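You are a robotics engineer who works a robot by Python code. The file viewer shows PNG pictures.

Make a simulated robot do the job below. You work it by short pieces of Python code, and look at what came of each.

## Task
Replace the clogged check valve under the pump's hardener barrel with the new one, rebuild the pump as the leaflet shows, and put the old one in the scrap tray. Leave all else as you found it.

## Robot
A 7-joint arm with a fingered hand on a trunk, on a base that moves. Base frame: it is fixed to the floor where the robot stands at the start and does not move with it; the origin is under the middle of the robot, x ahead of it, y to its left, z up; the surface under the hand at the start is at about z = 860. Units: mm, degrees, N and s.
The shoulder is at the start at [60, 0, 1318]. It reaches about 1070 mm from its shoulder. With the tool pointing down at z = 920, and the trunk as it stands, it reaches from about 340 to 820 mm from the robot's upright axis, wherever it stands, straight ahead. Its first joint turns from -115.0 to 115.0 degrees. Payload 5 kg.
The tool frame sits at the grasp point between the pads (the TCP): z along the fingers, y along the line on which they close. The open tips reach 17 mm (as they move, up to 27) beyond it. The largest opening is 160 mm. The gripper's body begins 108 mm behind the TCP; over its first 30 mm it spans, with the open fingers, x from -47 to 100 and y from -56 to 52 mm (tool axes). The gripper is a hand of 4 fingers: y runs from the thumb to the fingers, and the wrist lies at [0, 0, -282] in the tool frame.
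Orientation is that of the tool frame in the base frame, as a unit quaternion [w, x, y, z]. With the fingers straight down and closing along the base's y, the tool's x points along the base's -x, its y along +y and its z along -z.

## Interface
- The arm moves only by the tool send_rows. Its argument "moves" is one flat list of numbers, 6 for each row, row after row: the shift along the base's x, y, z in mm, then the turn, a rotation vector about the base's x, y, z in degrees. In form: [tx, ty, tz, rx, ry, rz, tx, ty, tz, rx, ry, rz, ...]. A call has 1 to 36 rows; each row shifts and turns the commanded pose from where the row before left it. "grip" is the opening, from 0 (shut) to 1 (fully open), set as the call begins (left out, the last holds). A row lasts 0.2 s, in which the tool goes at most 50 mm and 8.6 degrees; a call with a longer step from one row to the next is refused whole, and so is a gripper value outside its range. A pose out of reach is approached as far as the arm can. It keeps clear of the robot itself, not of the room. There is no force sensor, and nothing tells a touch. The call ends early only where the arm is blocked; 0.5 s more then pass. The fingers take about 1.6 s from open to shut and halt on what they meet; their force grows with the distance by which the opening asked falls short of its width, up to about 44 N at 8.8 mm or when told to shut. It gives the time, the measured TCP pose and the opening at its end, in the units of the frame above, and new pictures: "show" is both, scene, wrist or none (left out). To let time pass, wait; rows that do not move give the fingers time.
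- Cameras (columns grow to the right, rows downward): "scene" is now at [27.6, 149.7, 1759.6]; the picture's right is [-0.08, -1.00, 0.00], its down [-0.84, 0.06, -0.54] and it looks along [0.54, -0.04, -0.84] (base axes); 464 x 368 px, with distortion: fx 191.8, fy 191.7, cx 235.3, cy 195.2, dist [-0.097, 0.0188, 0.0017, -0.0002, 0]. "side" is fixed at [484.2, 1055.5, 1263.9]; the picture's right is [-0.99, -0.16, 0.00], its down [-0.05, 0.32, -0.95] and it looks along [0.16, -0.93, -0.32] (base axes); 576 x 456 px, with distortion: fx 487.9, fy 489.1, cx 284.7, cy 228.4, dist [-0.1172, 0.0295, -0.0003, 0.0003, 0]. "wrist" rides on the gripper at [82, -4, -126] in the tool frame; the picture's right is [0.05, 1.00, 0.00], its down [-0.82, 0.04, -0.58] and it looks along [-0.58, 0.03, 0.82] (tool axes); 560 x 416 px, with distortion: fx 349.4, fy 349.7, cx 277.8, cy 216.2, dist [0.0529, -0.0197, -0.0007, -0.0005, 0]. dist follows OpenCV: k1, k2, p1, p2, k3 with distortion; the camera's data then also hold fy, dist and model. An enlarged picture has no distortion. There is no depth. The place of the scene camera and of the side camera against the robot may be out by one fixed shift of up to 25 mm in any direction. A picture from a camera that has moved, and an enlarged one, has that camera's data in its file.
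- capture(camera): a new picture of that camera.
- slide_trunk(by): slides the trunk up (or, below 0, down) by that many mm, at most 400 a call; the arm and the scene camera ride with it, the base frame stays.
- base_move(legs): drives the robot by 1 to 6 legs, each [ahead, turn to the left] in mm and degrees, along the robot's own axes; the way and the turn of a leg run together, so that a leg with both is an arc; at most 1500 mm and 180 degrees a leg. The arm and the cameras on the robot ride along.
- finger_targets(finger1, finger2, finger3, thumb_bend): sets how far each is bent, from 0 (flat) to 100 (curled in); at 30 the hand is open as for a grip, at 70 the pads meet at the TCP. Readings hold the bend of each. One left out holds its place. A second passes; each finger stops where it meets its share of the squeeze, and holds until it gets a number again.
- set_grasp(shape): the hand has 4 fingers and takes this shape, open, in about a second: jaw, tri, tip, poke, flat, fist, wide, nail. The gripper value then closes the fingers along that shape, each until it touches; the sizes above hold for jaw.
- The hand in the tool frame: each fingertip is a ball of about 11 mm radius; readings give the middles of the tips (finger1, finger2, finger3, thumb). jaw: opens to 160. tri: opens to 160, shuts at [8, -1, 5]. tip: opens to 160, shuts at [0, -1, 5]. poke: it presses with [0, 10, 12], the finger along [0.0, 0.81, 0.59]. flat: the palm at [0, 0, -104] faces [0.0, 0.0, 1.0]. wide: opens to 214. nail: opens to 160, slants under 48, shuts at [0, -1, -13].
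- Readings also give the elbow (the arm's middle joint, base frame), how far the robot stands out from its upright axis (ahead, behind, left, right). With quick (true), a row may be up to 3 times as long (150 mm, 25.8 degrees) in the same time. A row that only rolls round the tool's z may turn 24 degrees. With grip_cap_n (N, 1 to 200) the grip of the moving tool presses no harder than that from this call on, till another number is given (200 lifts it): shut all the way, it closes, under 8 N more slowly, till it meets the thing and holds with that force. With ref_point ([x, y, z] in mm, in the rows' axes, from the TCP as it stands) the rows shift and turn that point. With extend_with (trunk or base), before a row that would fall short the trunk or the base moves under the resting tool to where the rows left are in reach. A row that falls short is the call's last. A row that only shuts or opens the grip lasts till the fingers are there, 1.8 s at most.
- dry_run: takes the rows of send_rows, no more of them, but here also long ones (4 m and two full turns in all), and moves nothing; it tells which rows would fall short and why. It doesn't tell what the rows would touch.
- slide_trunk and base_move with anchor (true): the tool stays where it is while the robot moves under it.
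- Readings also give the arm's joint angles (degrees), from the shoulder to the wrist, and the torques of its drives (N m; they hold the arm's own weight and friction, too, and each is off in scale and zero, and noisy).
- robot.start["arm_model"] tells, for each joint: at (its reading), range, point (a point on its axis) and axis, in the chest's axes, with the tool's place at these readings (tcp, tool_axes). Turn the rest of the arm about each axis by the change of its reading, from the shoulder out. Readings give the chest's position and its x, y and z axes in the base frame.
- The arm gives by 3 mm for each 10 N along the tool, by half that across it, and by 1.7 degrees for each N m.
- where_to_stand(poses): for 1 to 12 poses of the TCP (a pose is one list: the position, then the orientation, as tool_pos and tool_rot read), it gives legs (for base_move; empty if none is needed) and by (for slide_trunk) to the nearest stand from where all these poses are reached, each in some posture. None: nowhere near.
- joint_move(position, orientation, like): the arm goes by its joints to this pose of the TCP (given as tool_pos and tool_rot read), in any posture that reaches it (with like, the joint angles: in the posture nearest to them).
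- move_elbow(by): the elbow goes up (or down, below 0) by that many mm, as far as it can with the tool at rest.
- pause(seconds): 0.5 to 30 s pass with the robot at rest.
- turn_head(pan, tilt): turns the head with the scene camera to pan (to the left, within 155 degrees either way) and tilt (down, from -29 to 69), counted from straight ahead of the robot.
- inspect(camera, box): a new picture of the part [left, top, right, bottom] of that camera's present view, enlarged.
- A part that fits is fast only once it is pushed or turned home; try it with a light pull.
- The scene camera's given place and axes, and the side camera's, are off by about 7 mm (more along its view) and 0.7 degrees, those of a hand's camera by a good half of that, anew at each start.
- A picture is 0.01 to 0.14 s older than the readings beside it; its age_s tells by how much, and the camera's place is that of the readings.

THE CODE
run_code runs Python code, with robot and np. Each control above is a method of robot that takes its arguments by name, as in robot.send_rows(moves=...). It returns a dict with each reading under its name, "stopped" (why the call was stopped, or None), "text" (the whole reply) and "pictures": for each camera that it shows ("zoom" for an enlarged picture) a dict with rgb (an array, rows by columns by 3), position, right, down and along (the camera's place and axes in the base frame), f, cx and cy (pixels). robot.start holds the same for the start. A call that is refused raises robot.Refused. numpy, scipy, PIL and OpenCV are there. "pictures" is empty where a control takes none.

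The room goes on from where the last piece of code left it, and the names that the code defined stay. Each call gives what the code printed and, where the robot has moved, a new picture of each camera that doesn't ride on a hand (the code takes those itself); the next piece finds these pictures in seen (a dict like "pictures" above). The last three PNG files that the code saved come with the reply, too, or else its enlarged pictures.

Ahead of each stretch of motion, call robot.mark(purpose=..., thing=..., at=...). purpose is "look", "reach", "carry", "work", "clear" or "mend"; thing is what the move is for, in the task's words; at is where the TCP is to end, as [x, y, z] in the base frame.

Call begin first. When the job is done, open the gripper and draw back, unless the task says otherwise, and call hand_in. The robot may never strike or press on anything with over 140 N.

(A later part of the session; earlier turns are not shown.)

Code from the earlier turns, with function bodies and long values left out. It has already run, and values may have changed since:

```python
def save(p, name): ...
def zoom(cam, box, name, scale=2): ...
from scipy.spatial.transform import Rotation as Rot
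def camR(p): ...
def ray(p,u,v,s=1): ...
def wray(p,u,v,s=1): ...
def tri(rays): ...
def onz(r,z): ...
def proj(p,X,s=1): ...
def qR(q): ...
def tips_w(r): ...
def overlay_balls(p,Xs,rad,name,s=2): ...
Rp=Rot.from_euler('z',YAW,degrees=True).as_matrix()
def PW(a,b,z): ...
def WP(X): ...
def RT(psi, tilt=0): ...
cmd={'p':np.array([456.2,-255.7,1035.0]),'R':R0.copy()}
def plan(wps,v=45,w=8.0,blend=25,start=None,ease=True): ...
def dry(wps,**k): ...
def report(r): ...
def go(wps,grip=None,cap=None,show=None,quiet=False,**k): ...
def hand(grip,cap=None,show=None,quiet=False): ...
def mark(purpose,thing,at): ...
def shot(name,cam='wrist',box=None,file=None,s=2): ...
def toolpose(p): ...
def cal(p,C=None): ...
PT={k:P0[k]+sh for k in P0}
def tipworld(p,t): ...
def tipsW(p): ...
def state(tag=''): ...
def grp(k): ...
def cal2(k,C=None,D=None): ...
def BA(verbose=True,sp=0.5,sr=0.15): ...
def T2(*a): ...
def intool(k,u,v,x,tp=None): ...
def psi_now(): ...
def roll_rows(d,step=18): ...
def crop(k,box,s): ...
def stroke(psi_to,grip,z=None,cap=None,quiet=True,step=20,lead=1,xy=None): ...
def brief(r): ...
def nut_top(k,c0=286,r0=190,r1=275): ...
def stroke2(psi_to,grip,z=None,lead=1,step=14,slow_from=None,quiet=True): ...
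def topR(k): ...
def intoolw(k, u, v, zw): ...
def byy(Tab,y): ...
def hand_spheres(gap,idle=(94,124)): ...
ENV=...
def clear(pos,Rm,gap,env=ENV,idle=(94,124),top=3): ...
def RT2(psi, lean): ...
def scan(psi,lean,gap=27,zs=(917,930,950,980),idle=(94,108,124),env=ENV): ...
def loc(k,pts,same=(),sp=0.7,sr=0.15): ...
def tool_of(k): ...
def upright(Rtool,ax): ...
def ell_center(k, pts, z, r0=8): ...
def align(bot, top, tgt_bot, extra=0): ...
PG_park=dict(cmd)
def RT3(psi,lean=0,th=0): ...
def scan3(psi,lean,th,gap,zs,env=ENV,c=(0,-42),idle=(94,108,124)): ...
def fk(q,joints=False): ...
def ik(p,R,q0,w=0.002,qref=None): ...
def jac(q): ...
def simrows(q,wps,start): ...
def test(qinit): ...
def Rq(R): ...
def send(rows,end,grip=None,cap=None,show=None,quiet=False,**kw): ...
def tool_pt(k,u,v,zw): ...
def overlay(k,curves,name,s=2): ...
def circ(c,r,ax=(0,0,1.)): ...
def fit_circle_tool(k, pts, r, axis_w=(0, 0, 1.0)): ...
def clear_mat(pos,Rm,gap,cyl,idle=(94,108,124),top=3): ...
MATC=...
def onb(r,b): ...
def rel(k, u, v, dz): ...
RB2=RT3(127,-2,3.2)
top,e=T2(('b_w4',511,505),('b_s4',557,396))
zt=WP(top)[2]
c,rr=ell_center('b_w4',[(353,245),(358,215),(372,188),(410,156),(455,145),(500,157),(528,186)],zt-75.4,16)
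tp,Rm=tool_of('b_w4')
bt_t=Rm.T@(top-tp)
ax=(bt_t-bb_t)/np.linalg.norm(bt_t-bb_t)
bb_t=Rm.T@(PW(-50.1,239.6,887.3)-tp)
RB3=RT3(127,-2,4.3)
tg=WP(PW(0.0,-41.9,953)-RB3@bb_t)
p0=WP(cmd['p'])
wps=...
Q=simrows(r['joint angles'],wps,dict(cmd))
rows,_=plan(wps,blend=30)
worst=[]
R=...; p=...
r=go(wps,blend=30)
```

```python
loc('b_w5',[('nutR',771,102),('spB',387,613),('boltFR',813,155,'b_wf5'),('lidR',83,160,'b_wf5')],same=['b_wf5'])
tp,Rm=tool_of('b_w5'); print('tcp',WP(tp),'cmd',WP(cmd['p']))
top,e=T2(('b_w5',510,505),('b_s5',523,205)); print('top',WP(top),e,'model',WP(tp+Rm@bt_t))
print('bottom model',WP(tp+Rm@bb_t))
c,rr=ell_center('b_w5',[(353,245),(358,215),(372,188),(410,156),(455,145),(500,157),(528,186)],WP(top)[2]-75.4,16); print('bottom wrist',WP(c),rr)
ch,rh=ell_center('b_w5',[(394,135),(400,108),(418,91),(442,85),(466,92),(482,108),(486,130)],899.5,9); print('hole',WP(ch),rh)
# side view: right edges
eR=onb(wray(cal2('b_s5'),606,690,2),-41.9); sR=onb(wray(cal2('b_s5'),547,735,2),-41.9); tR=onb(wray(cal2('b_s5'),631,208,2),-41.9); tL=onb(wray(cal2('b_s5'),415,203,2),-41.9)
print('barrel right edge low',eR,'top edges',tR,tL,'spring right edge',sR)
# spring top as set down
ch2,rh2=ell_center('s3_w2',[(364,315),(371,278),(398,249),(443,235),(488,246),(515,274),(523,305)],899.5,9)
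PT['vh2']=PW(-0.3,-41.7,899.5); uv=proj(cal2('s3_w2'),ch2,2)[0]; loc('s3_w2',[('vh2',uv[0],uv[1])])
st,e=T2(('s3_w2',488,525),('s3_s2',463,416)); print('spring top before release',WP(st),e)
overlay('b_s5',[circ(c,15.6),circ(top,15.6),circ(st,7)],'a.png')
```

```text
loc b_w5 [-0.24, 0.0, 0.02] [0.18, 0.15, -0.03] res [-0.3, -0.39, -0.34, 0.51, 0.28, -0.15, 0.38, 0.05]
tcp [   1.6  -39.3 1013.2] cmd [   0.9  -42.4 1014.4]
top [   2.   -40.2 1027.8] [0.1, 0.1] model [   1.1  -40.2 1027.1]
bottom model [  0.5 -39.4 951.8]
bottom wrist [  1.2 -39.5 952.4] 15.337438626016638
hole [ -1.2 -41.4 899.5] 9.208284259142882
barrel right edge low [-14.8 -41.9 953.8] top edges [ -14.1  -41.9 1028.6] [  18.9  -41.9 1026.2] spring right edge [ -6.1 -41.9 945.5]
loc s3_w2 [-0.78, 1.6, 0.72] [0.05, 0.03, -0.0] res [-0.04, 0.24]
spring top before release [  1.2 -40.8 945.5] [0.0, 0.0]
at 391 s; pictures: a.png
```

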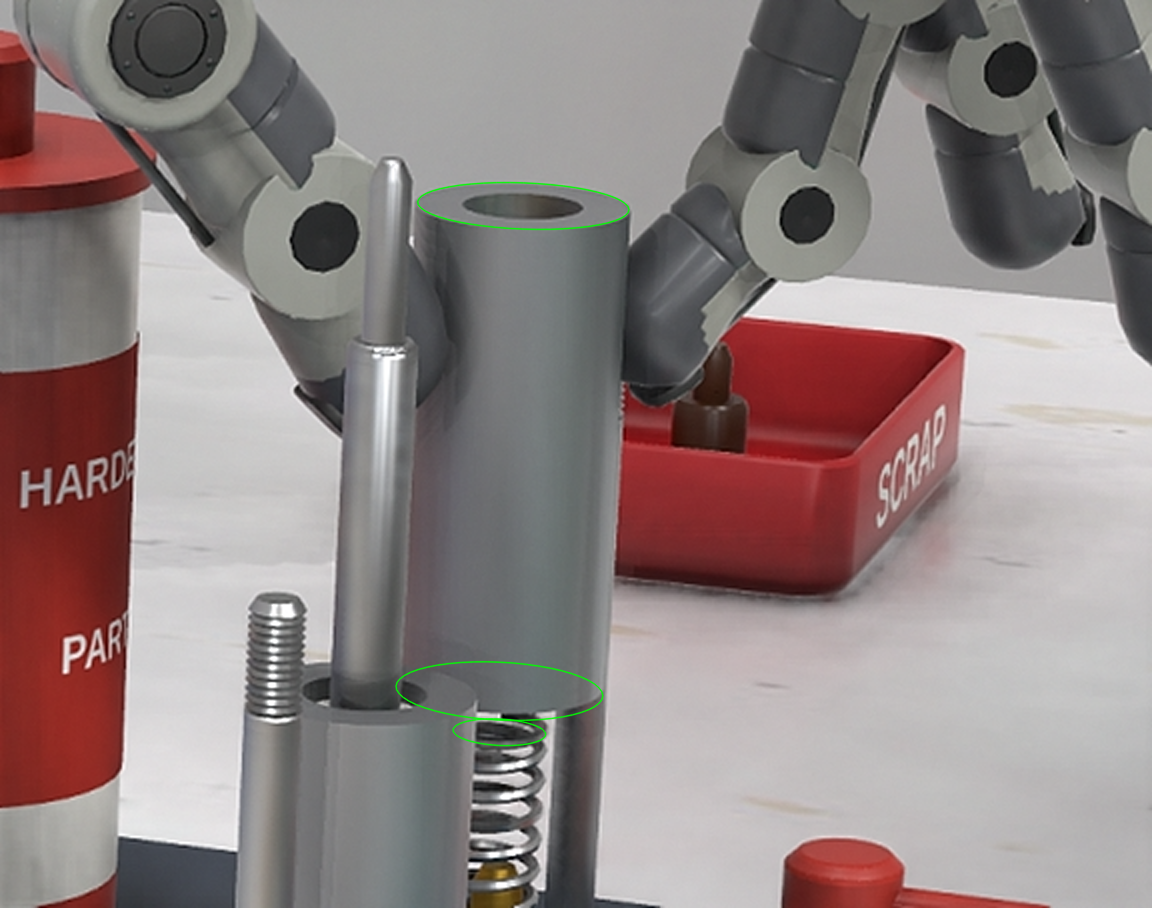

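```python
p0=WP(cmd['p'])
r=go([(PW(p0[0]-0.2,p0[1]-1.3,p0[2]-3),None,3),(PW(p0[0]-0.2,p0[1]-1.4,p0[2]-14),None,4)],blend=1.5)
shot('b_w6','wrist',[160,80,480,320],'a.png')
shot('b_s6','side',[335,175,405,235],'b.png')
```

```text
t 392.4 stop None pump [   1.1  -43.1 1001.1] err(pump) [0.4 0.7 0.7] rot [-0.1, 0.1, -0.22] gap 27.0
  tips [[29.9, 95.4, 5.4], [0.3, 21.2, 4.7], [-29.7, 94.0, 4.5], [0.4, -25.4, 2.6]] bend [27.0, 65.0, 27.0, 63.0]
  q [60.1, 61.6, 67.4, 125.2, 124.3, -72.2, 52.6] tau [0.5, -20.28, 9.5, -1.78, 0.14, -0.16, 0.4]
at 392 s; pictures: scene, side, a.png, b.png
```

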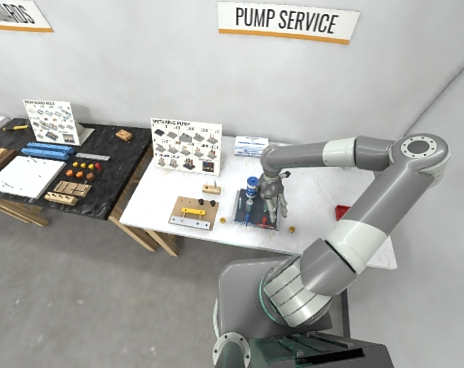

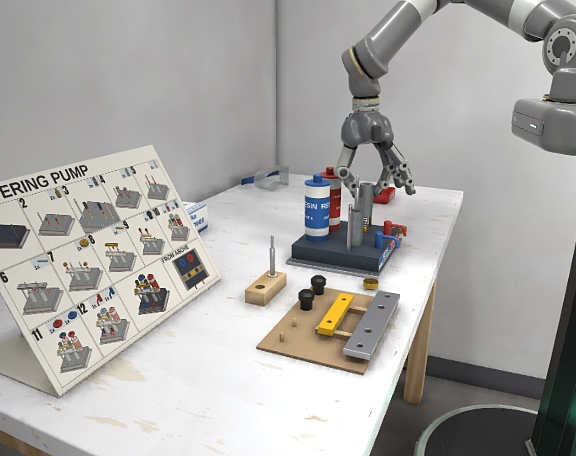

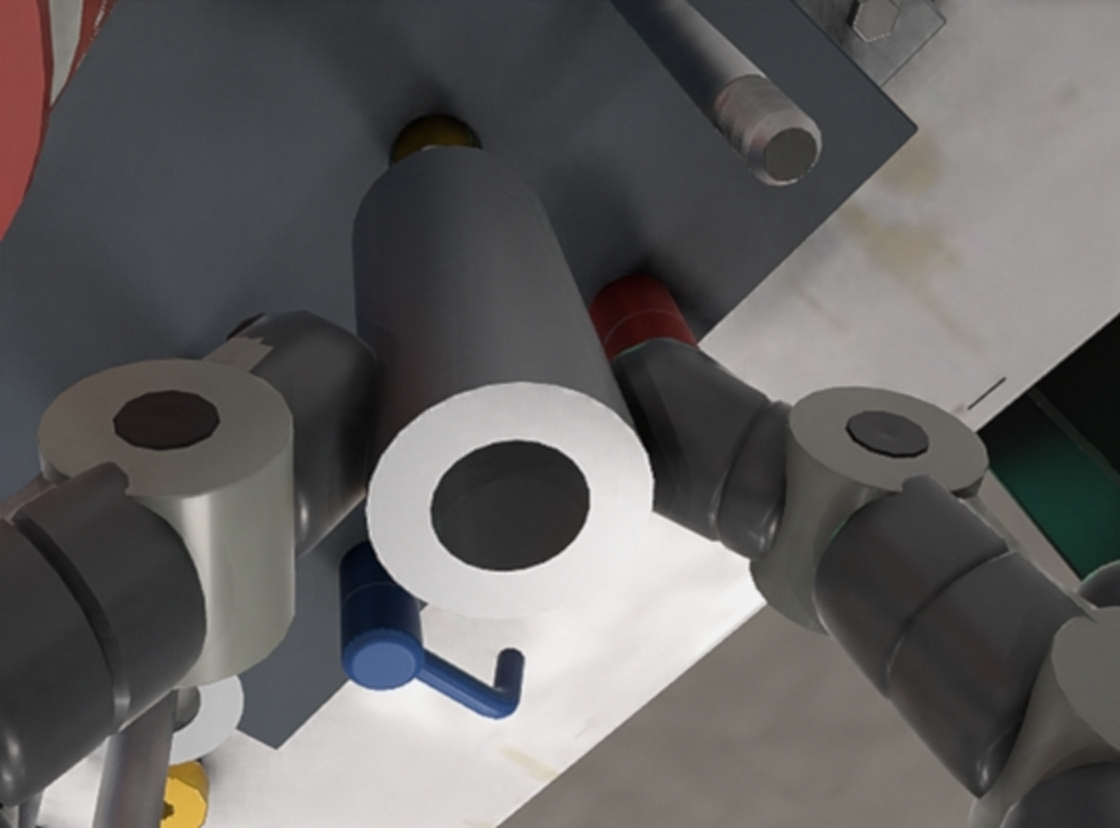

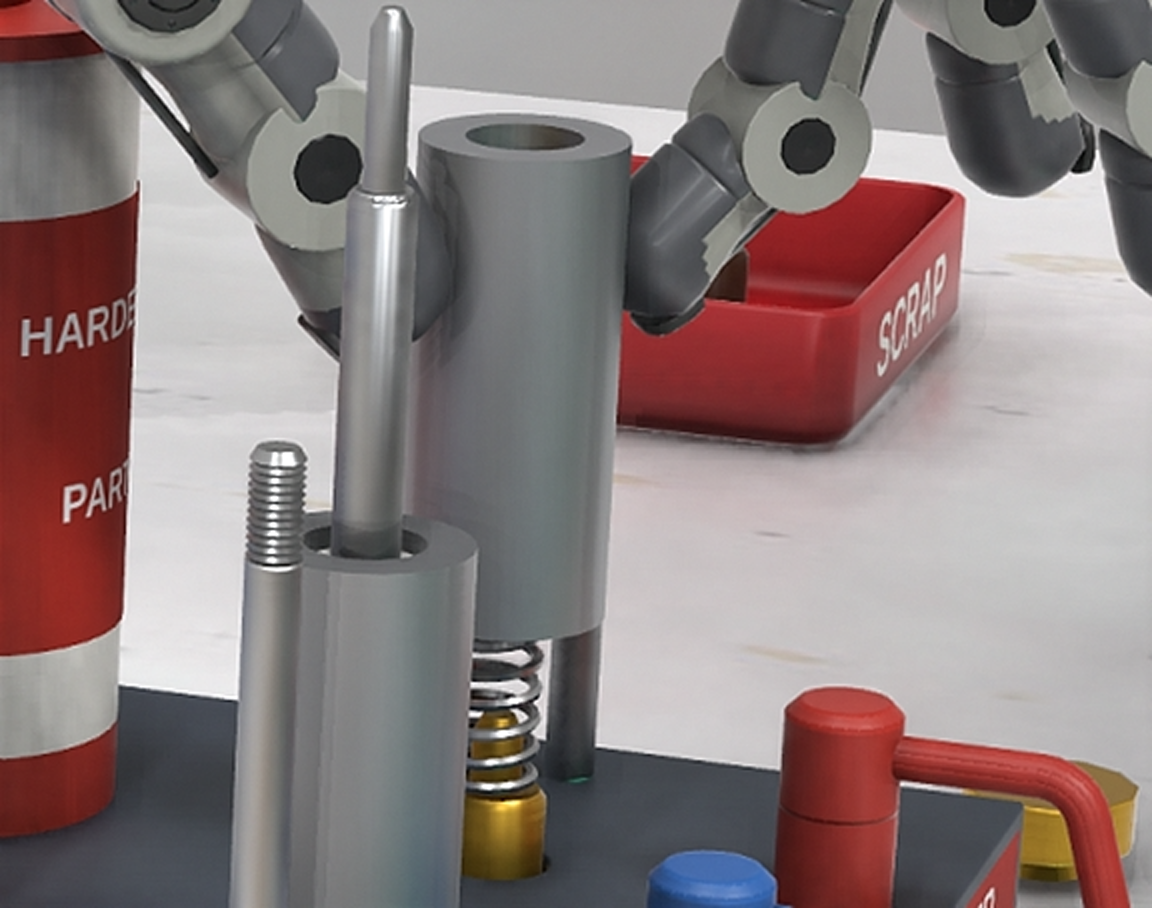

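```python
ch,rh=ell_center('b_w6',[(389,163),(395,138),(412,120),(437,114),(462,120),(477,135),(481,150)],900,9); uv=proj(cal2('b_w6'),ch,2)[0]
PT['vh2']=PW(-0.3,-41.7,900)
loc('b_w6',[('nutR',790,153),('spB',382,659),('vh2',uv[0],uv[1])])
top,e=T2(('b_w6',510,505),('b_s6',526,135)); print('top',WP(top),e)
c,rr=ell_center('b_w6',[(353,245),(358,215),(372,188),(410,156),(455,145),(500,157),(528,186)],WP(top)[2]-74.3,16); print('bottom wrist',WP(c),rr)
ch,rh=ell_center('b_w6',[(389,163),(395,138),(412,120),(437,114),(462,120),(477,135),(481,150)],900,9); print('hole',WP(ch),rh)
print('barrel right edge',onb(wray(cal2('b_s6'),604.5,615,2),-41.7),'valve right edge',onb(wray(cal2('b_s6'),546,810,2),-41.7),onb(wray(cal2('b_s6'),543.5,865,2),-41.7))
overlay('b_s6',[circ(c,16),circ(top,16),circ(PW(0.2,-41.7,909.5),8.1)],'a.png')
```

```text
loc b_w6 [-1.24, 1.11, 1.6] [0.17, 0.23, 0.02] res [-0.11, -0.06, -0.03, 0.37, 0.19, -0.02]
top [   1.6  -42.3 1014.9] [0.2, 0.2]
bottom wrist [  1.7 -41.9 940.6] 15.304681774066268
hole [ -0.2 -41.6 900. ] 8.877343888905617
barrel right edge [-15.2 -41.7 941.8] valve right edge [ -7.9 -41.7 909.3] [ -8.1 -41.7 900.3]
at 392 s; pictures: a.png
```

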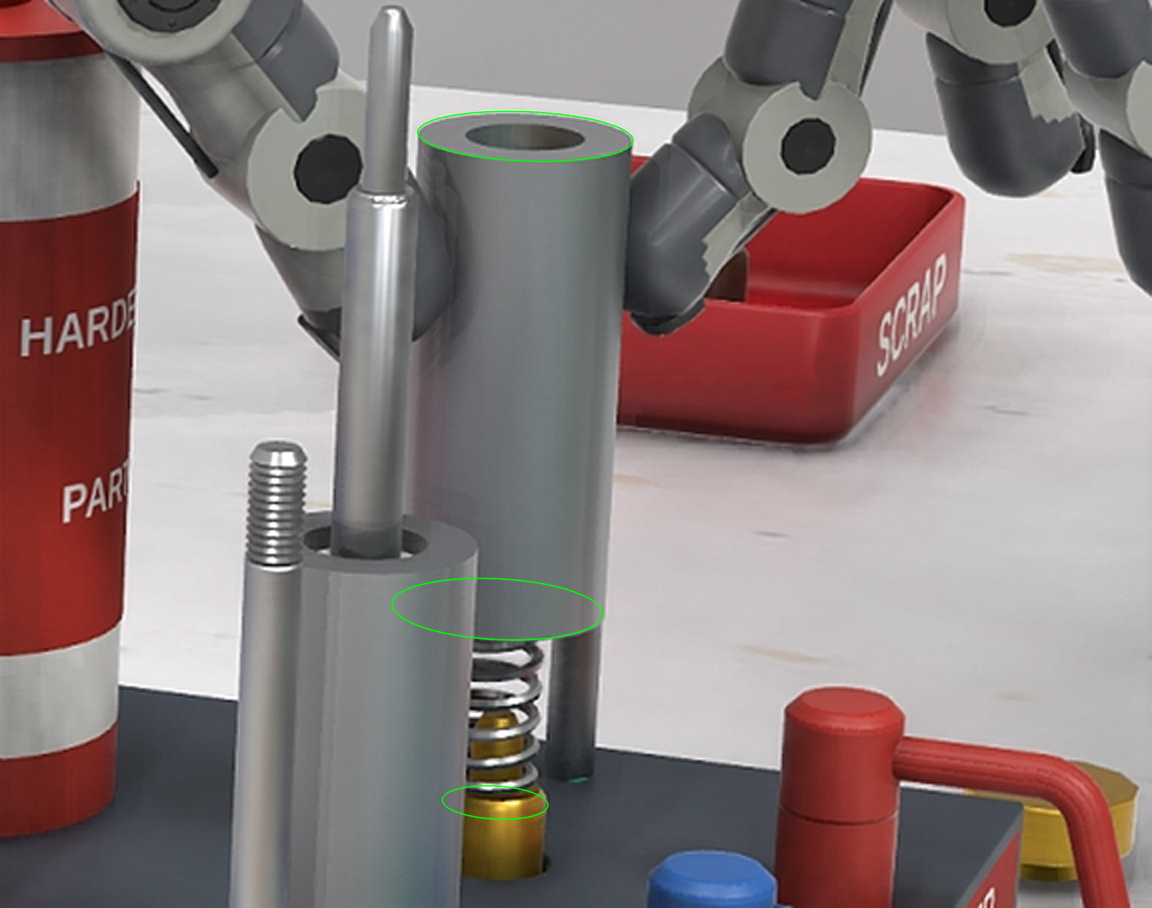

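```python
p0=WP(cmd['p'])
r=go([(PW(p0[0]-0.9,p0[1]-0.3,p0[2]-24),None,8),(PW(p0[0]-0.9,p0[1]-0.3,p0[2]-35),None,3.5)],blend=2)
shot('b_w7','wrist',[160,80,480,320],'a.png')
shot('b_s7','side',[335,180,405,240],'b.png')
```

```text
t 394.4 stop None pump [ -0.6 -42.7 964.7] err(pump) [-0.4  1.4 -0.7] rot [-0.1, 0.1, -0.22] gap 27.0
  tips [[29.9, 95.4, 5.4], [0.3, 21.2, 4.7], [-29.7, 94.0, 4.5], [0.4, -25.4, 2.6]] bend [27.0, 65.0, 27.0, 63.0]
  q [58.1, 65.2, 63.5, 124.6, 118.6, -70.3, 54.6] tau [-0.22, -21.45, 9.65, -0.86, 0.14, -0.18, 0.41]
at 394 s; pictures: scene, side, a.png, b.png
```

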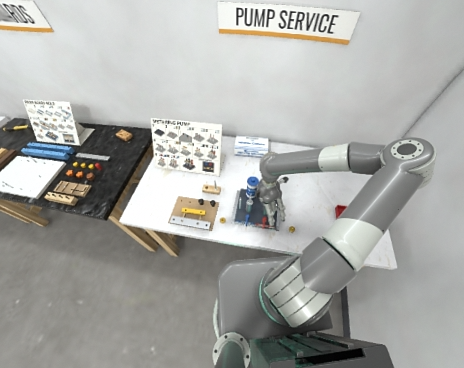

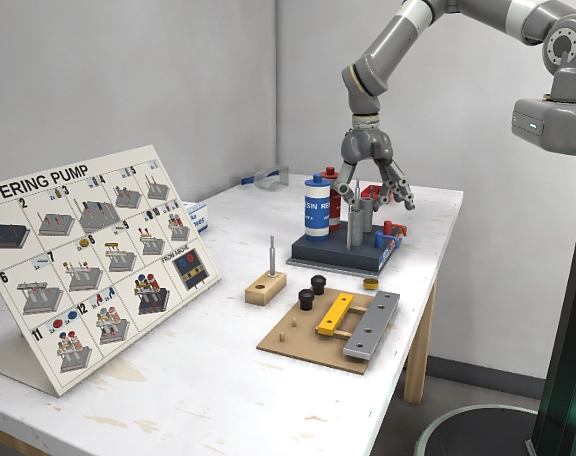

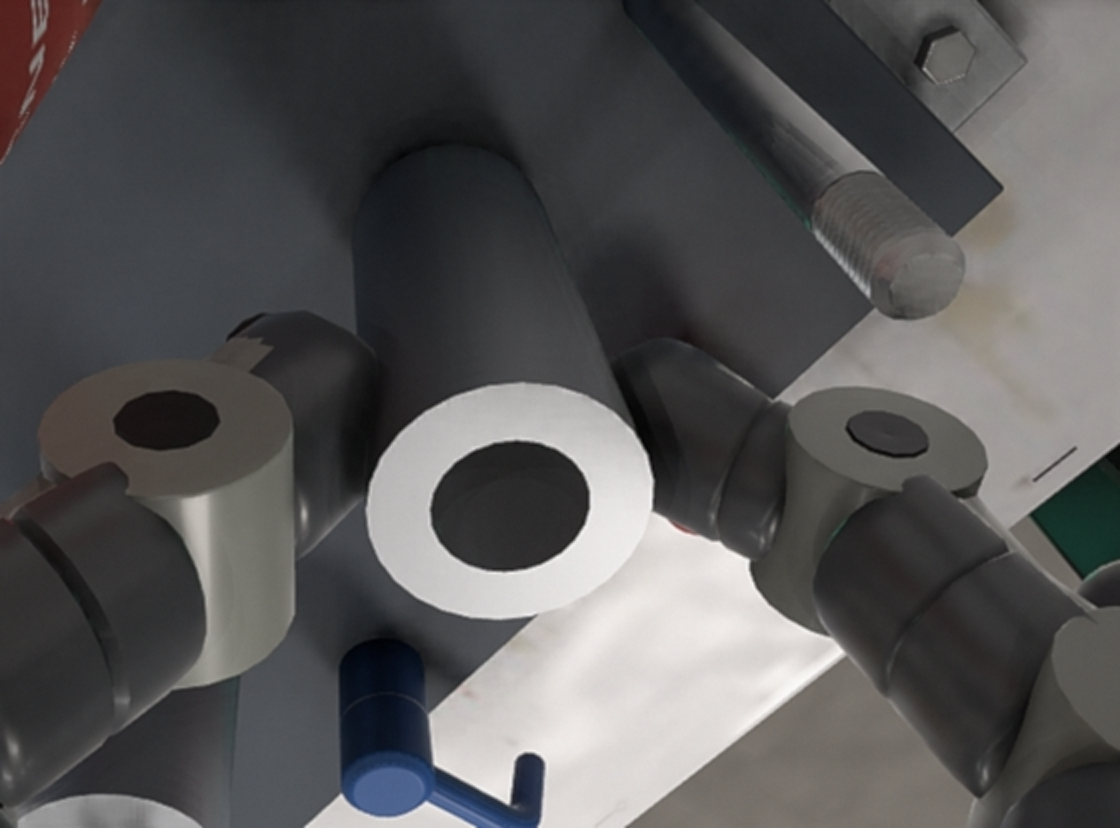

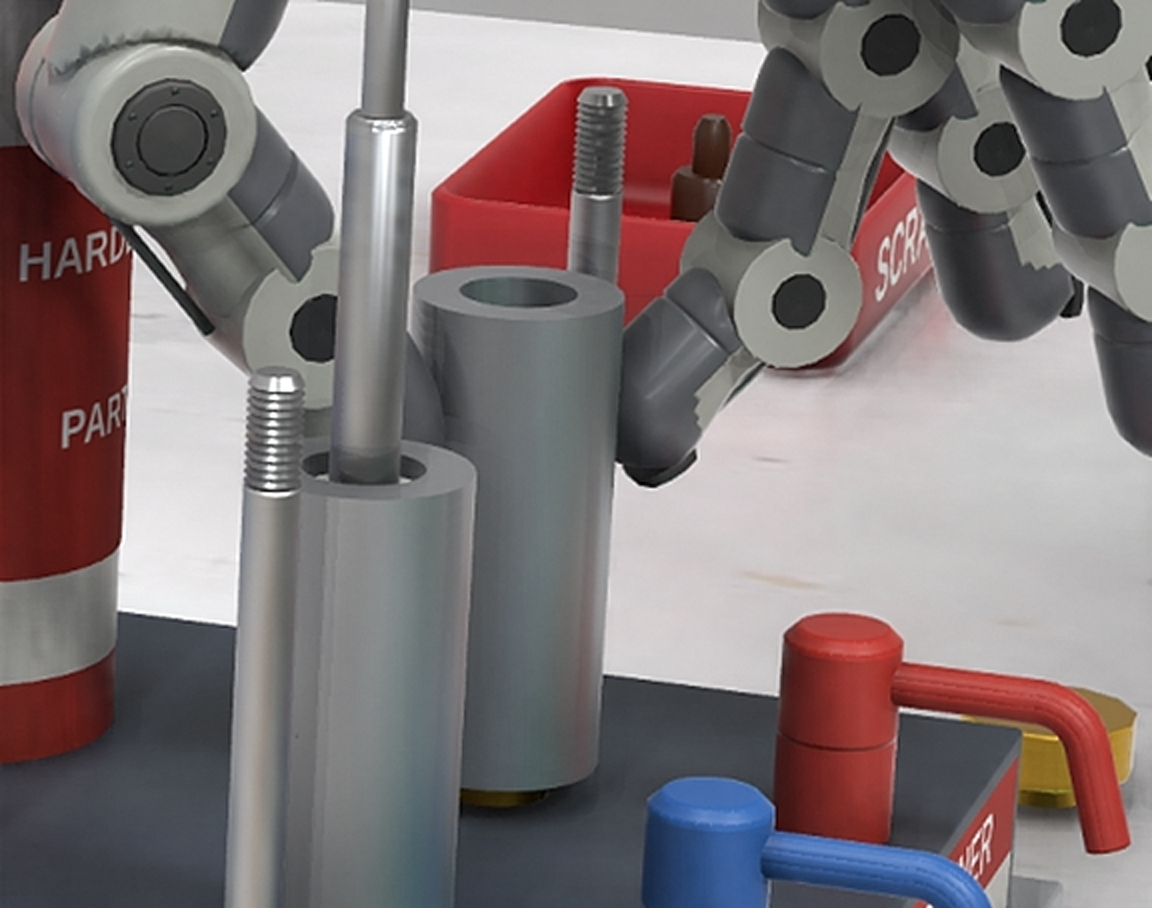

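```python
p0=WP(cmd['p'])
r=go([(PW(p0[0],p0[1],p0[2]-6.5),None,3)])
shot('b_w8','wrist',[160,80,480,320],'a.png')
shot('b_s8','side',[335,180,405,240],'b.png')
print(WP(PG_park['p']),np.round(Rp.T@np.degrees(Rot.from_matrix(PG_park['R']@RT3(90,0,4.7).T).as_rotvec()),2))
shot('pg_s','side',[235,225,305,305],'c.png')
```

```text
t 395.2 stop None pump [ -0.3 -41.9 959.7] err(pump) [-0.2  2.2  0.8] rot [-0.1, 0.1, -0.22] gap 27.0
  tips [[29.9, 95.4, 5.4], [0.3, 21.2, 4.7], [-29.7, 94.0, 4.5], [0.4, -25.4, 2.6]] bend [27.0, 65.0, 27.0, 63.0]
  q [57.8, 65.6, 62.9, 124.4, 117.9, -70.0, 54.7] tau [-0.75, -21.12, 9.23, -1.33, 0.02, -0.17, 0.41]
[106.4 239.8 938.2] [ 0.1  0.1 -0. ]
at 395 s; pictures: scene, side, a.png, b.png, c.png
```

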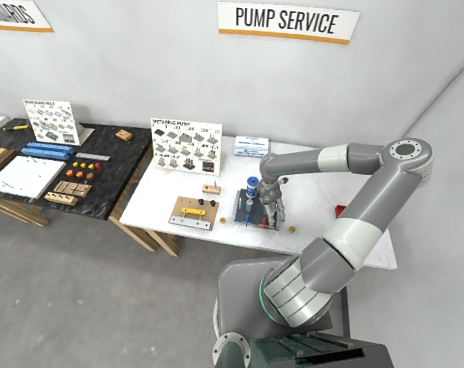

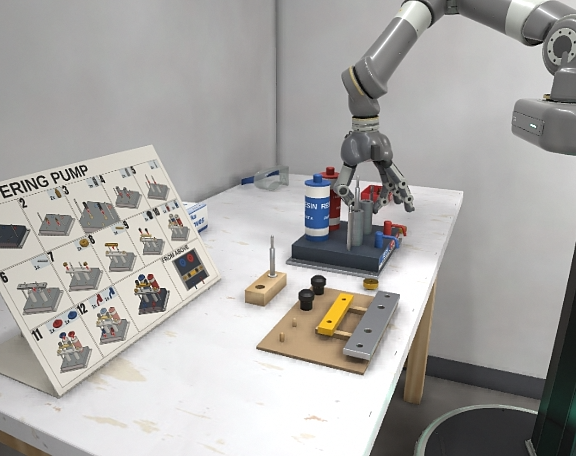

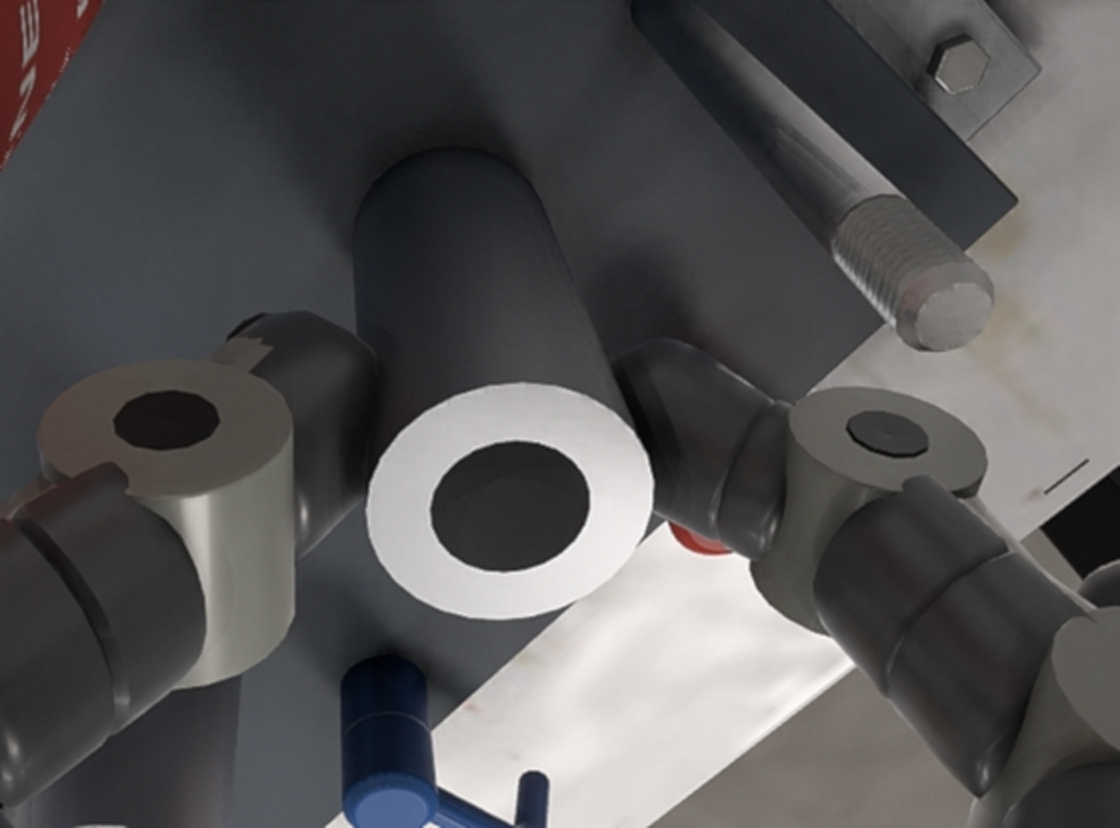

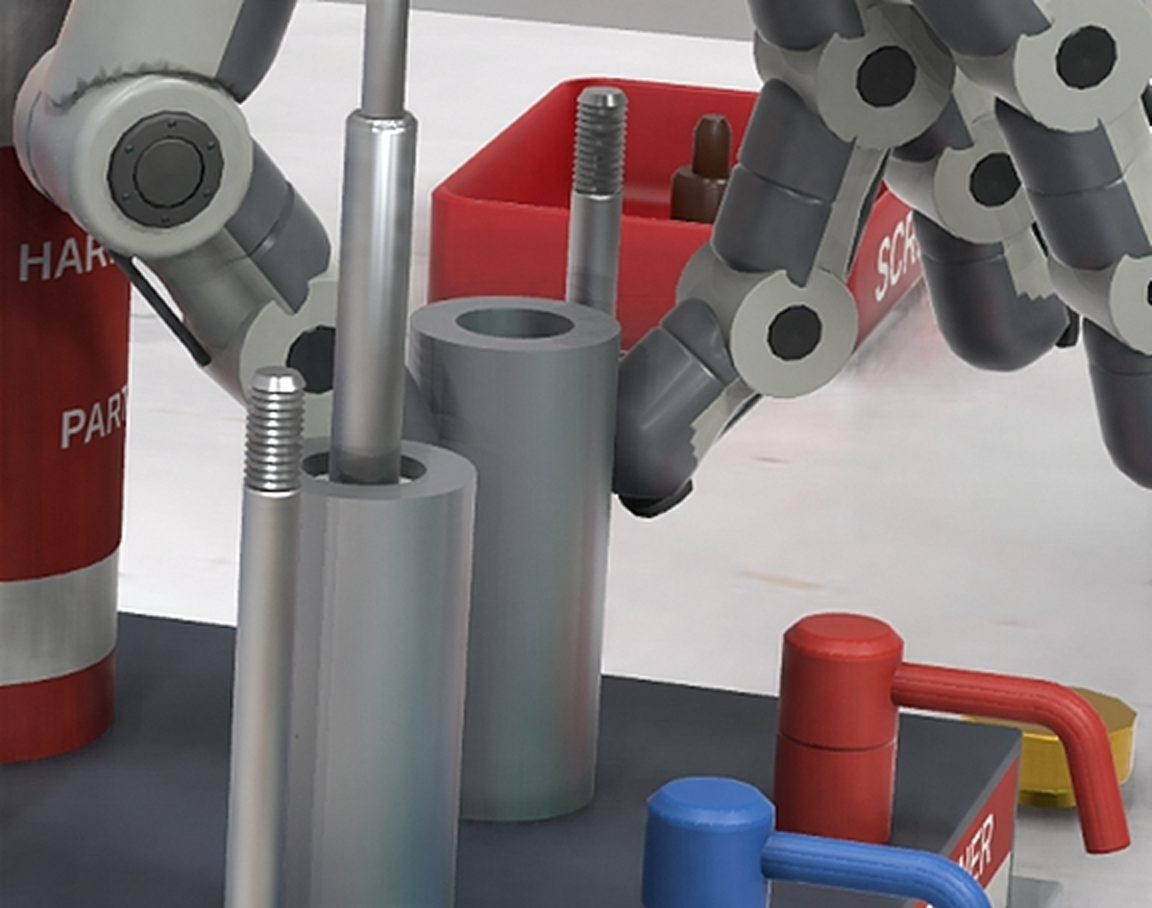

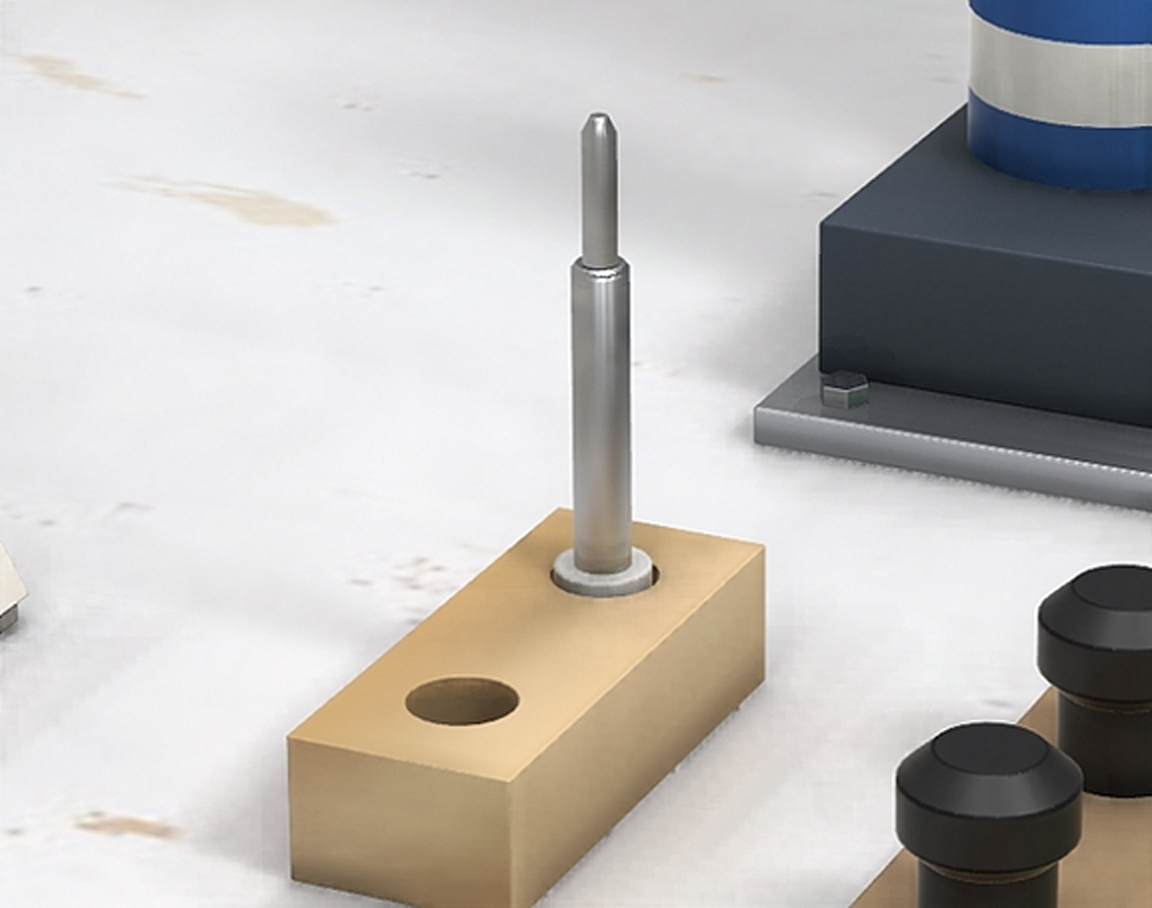

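```python
print('orig top px',proj(cal2('b_s8'),PT['barR0'],2),'now',onb(wray(cal2('b_s8'),515,322,2),-42.2))
mark('clear','hardener barrel',cmd['p']+[0,0,70])
r=hand(0.26,quiet=True); brief(r)
shot('b_w9','wrist',[160,80,480,320],'c.png')
RP=RT3(90,0,5.6)
MATC.pop('bar',None); M2={k:v for k,v in MATC.items() if k!='pl'}
p0=WP(cmd['p'])
wps=[(PW(p0[0],p0[1]+0.5,1000),None,20),(PW(-8,-43,1074),None,40),(PW(-50,10,1087),RT3(115,-2,4.6),46),(PW(-35,125,1085),RT3(102,-1,5),46),(PW(105,238,1050),RP,46),(PW(106,240,960),RP,28)]
Q=simrows(r['joint angles'],wps,dict(cmd)); print(len(Q),Q.min(0).round(),Q.max(0).round())
rows,_=plan(wps); p,R=cmd['p'].copy(),cmd['R'].copy(); worst=[]
for r_ in rows:
    p=p+r_[:3]; R=Rot.from_rotvec(np.radians(r_[3:])).as_matrix()@R
    worst.append((clear(WP(p),R,42,{**ENV,**M2,'pl':(106.5,241.9,5,886,969),'barR':(0,-42,16,900,974.5)} if WP(p)[2]>1000 or WP(p)[1]>0 else {**ENV},idle=(124,),top=1)[0],np.round(WP(p)).tolist()))
print(sorted(worst)[:5]); assert sorted(worst)[0][0][0]>7 and r['finger_gap']>38
mark('reach','hardener plunger',PW(106,240.5,938))
r=go(wps)
shot('g_w','wrist',[200,100,440,280],'a.png')
shot('g_s','side',[235,225,305,305],'b.png')
```

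```text
orig top px [[518.7 321.1]] now [  0.6 -42.2 974.3]
t 396.7 pump [  1.1 -42.2 959.1] dz 0.2 gap 41.9 f2 [0.2, 31.1, 6.4] th [-0.3, -33.8, 4.4] tau7 0.41 q7 54.7
16 [ 15.  48.  54.  81. 120. -79.  50.] [ 64.  71.  77. 129. 151. -70.  86.]
[((10.3, 'lidR', 'th'), [-0.0, -44.0, 990.0]), ((10.6, 'lidR', 'th'), [-0.0, -44.0, 970.0]), ((14.9, 'pl', 'th'), [106.0, 240.0, 972.0]), ((15.0, 'pl', 'th'), [106.0, 240.0, 960.0]), ((18.2, 'lidR', 'th'), [-2.0, -43.0, 1021.0])]
t 400.6 stop None pump [106.3 241.9 959.4] err(pump) [ 0.3  1.9 -0.6] rot [-0.01, 0.2, 0.04] gap 41.9
  tips [[30.0, 125.9, -15.3], [0.2, 31.1, 6.4], [-29.7, 123.3, -12.7], [-0.3, -33.8, 4.4]] bend [1.0, 60.0, 2.0, 60.0]
  q [14.5, 71.3, 53.9, 80.5, 144.5, -73.7, 84.6] tau [-0.79, -31.62, 9.59, -4.22, 0.35, -0.02, 0.27]
at 401 s; pictures: scene, side, c.png, a.png, b.png
```

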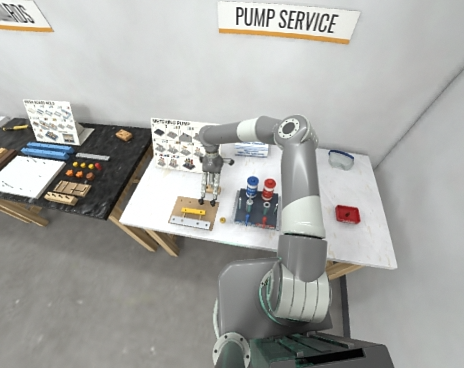

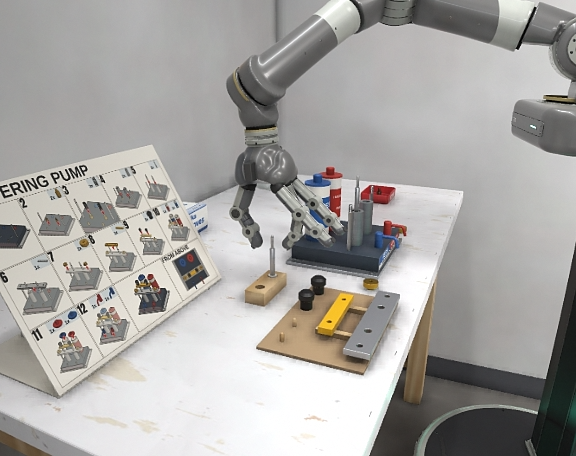

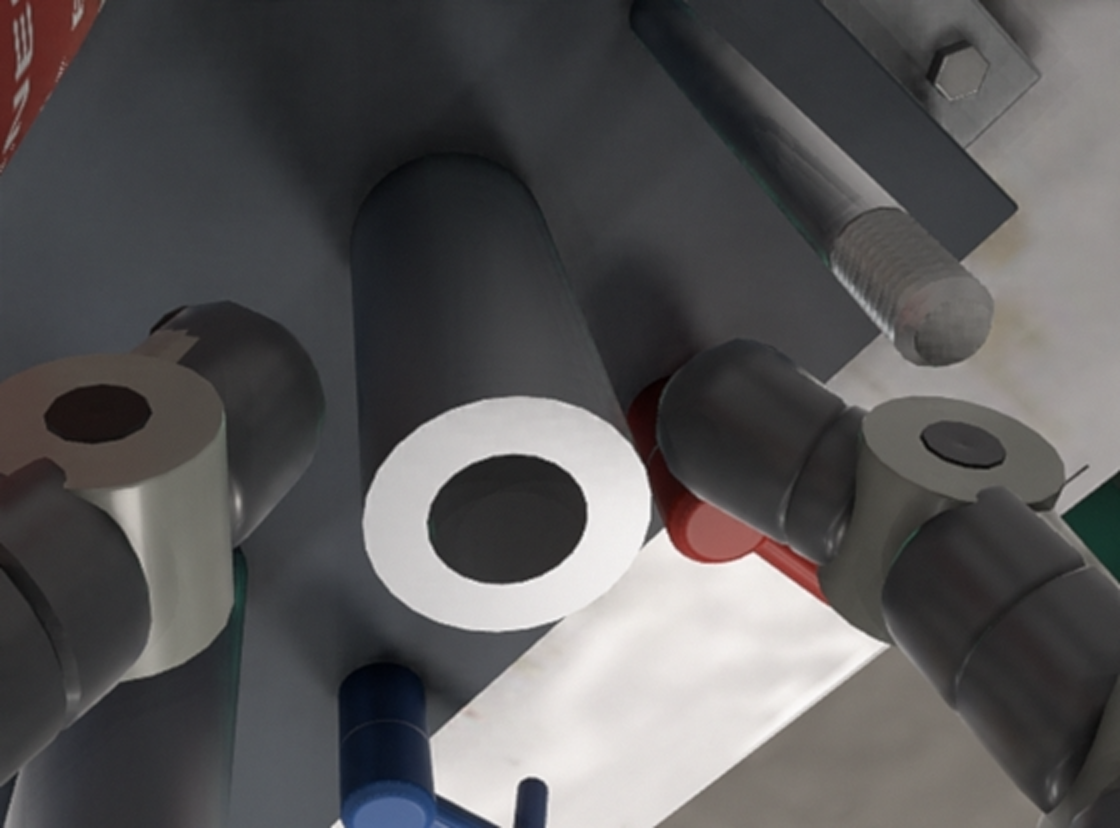

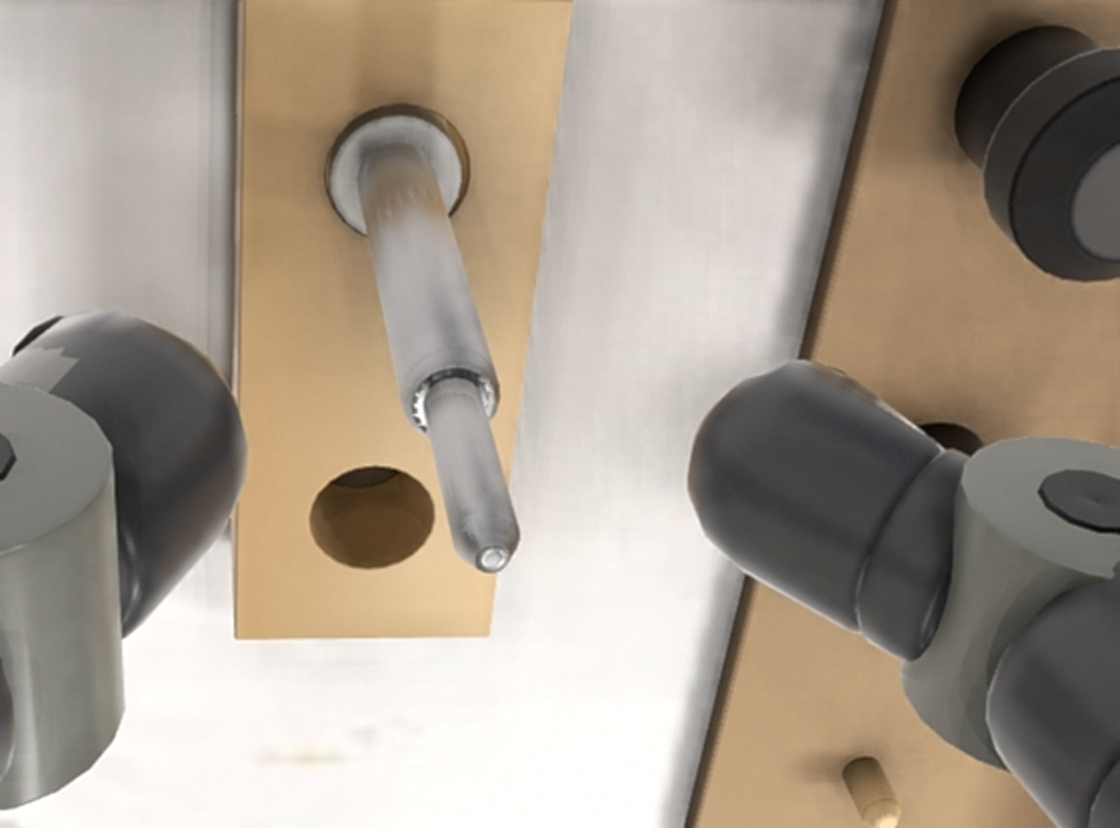

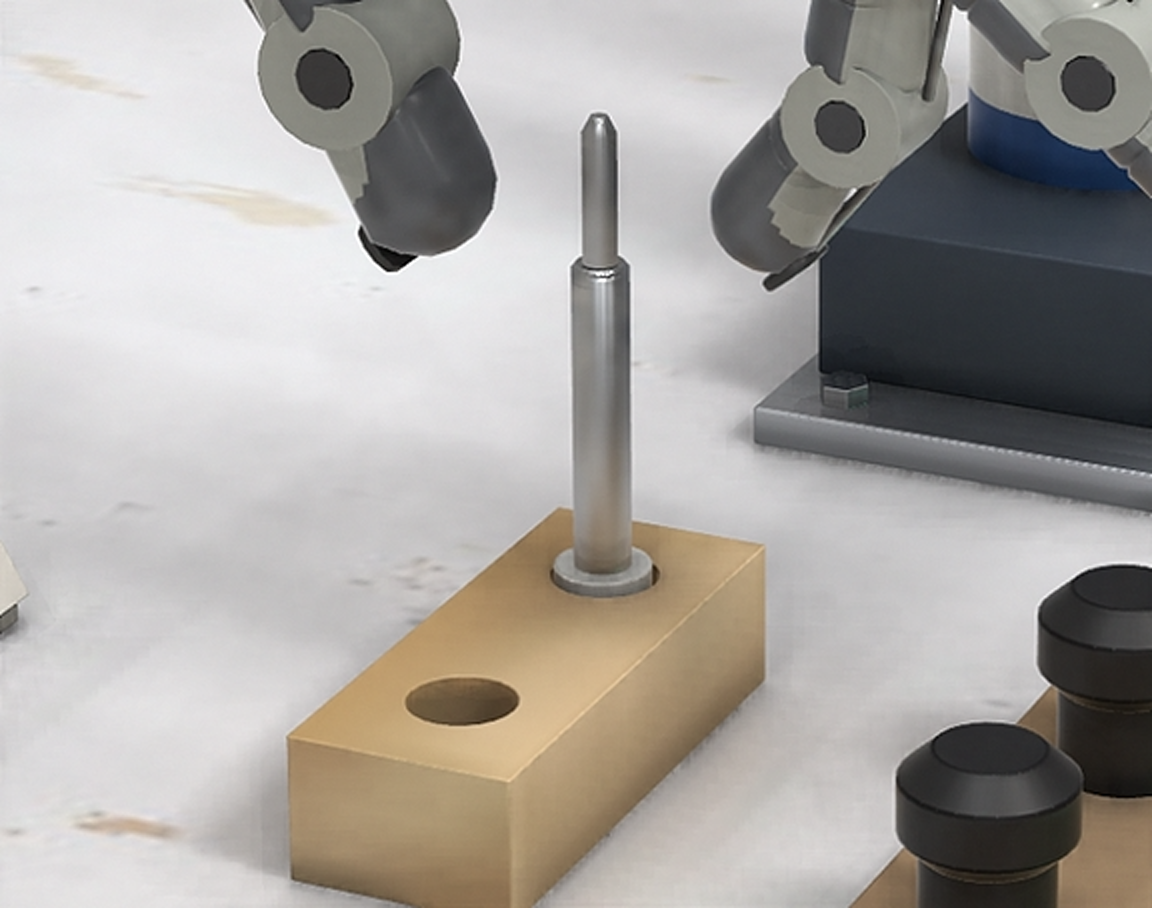

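```python
loc('g_w',[('holeL',372,517),('holeR',398,170),('pegR',882,817)])
tip,e1=T2(('g_w',491,558),('g_s',599,116)); sh,e2=T2(('g_w',455,403),('g_s',600,267)); pt,e3=T2(('g_w',397,179),('g_s',602,567))
print(WP(tip),e1,WP(sh),e2,WP(pt),e3)
tp,Rm=tool_of('g_w'); print('tcp',WP(tp),'cmd',WP(cmd['p']))
ax=(tip-pt)/np.linalg.norm(tip-pt); print('tilt',np.degrees(Rp.T@ax))
G=pt+ax*(933.3-pt[2])/ax[2]; print('grasp pt',WP(G),'TCP wanted',WP(G-Rm@np.array([0,-1.0,4.6])))
```

```text
loc g_w [0.25, -1.35, 1.14] [0.16, 0.27, 0.29] res [-0.4, -0.46, -0.22, 0.11, 0.61, 0.29]
[105.8 241.9 968.4] [0.3, 0.3] [105.4 242.4 941.9] [0.1, 0.1] [105.3 242.4 887.4] [0.0, 0.0]
tcp [107.  241.6 959.6] cmd [106. 240. 960.]
tilt [ 0.3 -0.4 57.3]
grasp pt [105.6 242.1 933.3] TCP wanted [105.1 242.1 938. ]
at 401 s; pictures: none, as the robot has not moved
```

```python
r=go([(PW(105.3,241.0,948),None,9),(PW(105.3,241.0,938),None,8)],blend=3,grip=0.13)
shot('g_w2','wrist',[200,100,440,280],'a.png')
shot('g_s2','side',[235,225,305,305],'b.png')
```

```text
t 401.9 stop None pump [105.  243.9 938.8] err(pump) [-0.3  2.9  0.8] rot [-0.01, 0.2, -0.12] gap 19.6
  tips [[30.0, 125.9, -15.3], [-0.1, 21.3, 6.7], [-29.8, 118.5, -9.3], [0.4, -22.1, 4.8]] bend [1.0, 65.0, 6.0, 65.0]
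  q [14.1, 73.9, 53.7, 79.7, 142.0, -72.6, 85.0] tau [0.26, -31.6, 9.88, -3.08, 0.29, -0.09, 0.4]
at 402 s; pictures: scene, side, a.png, b.png
```

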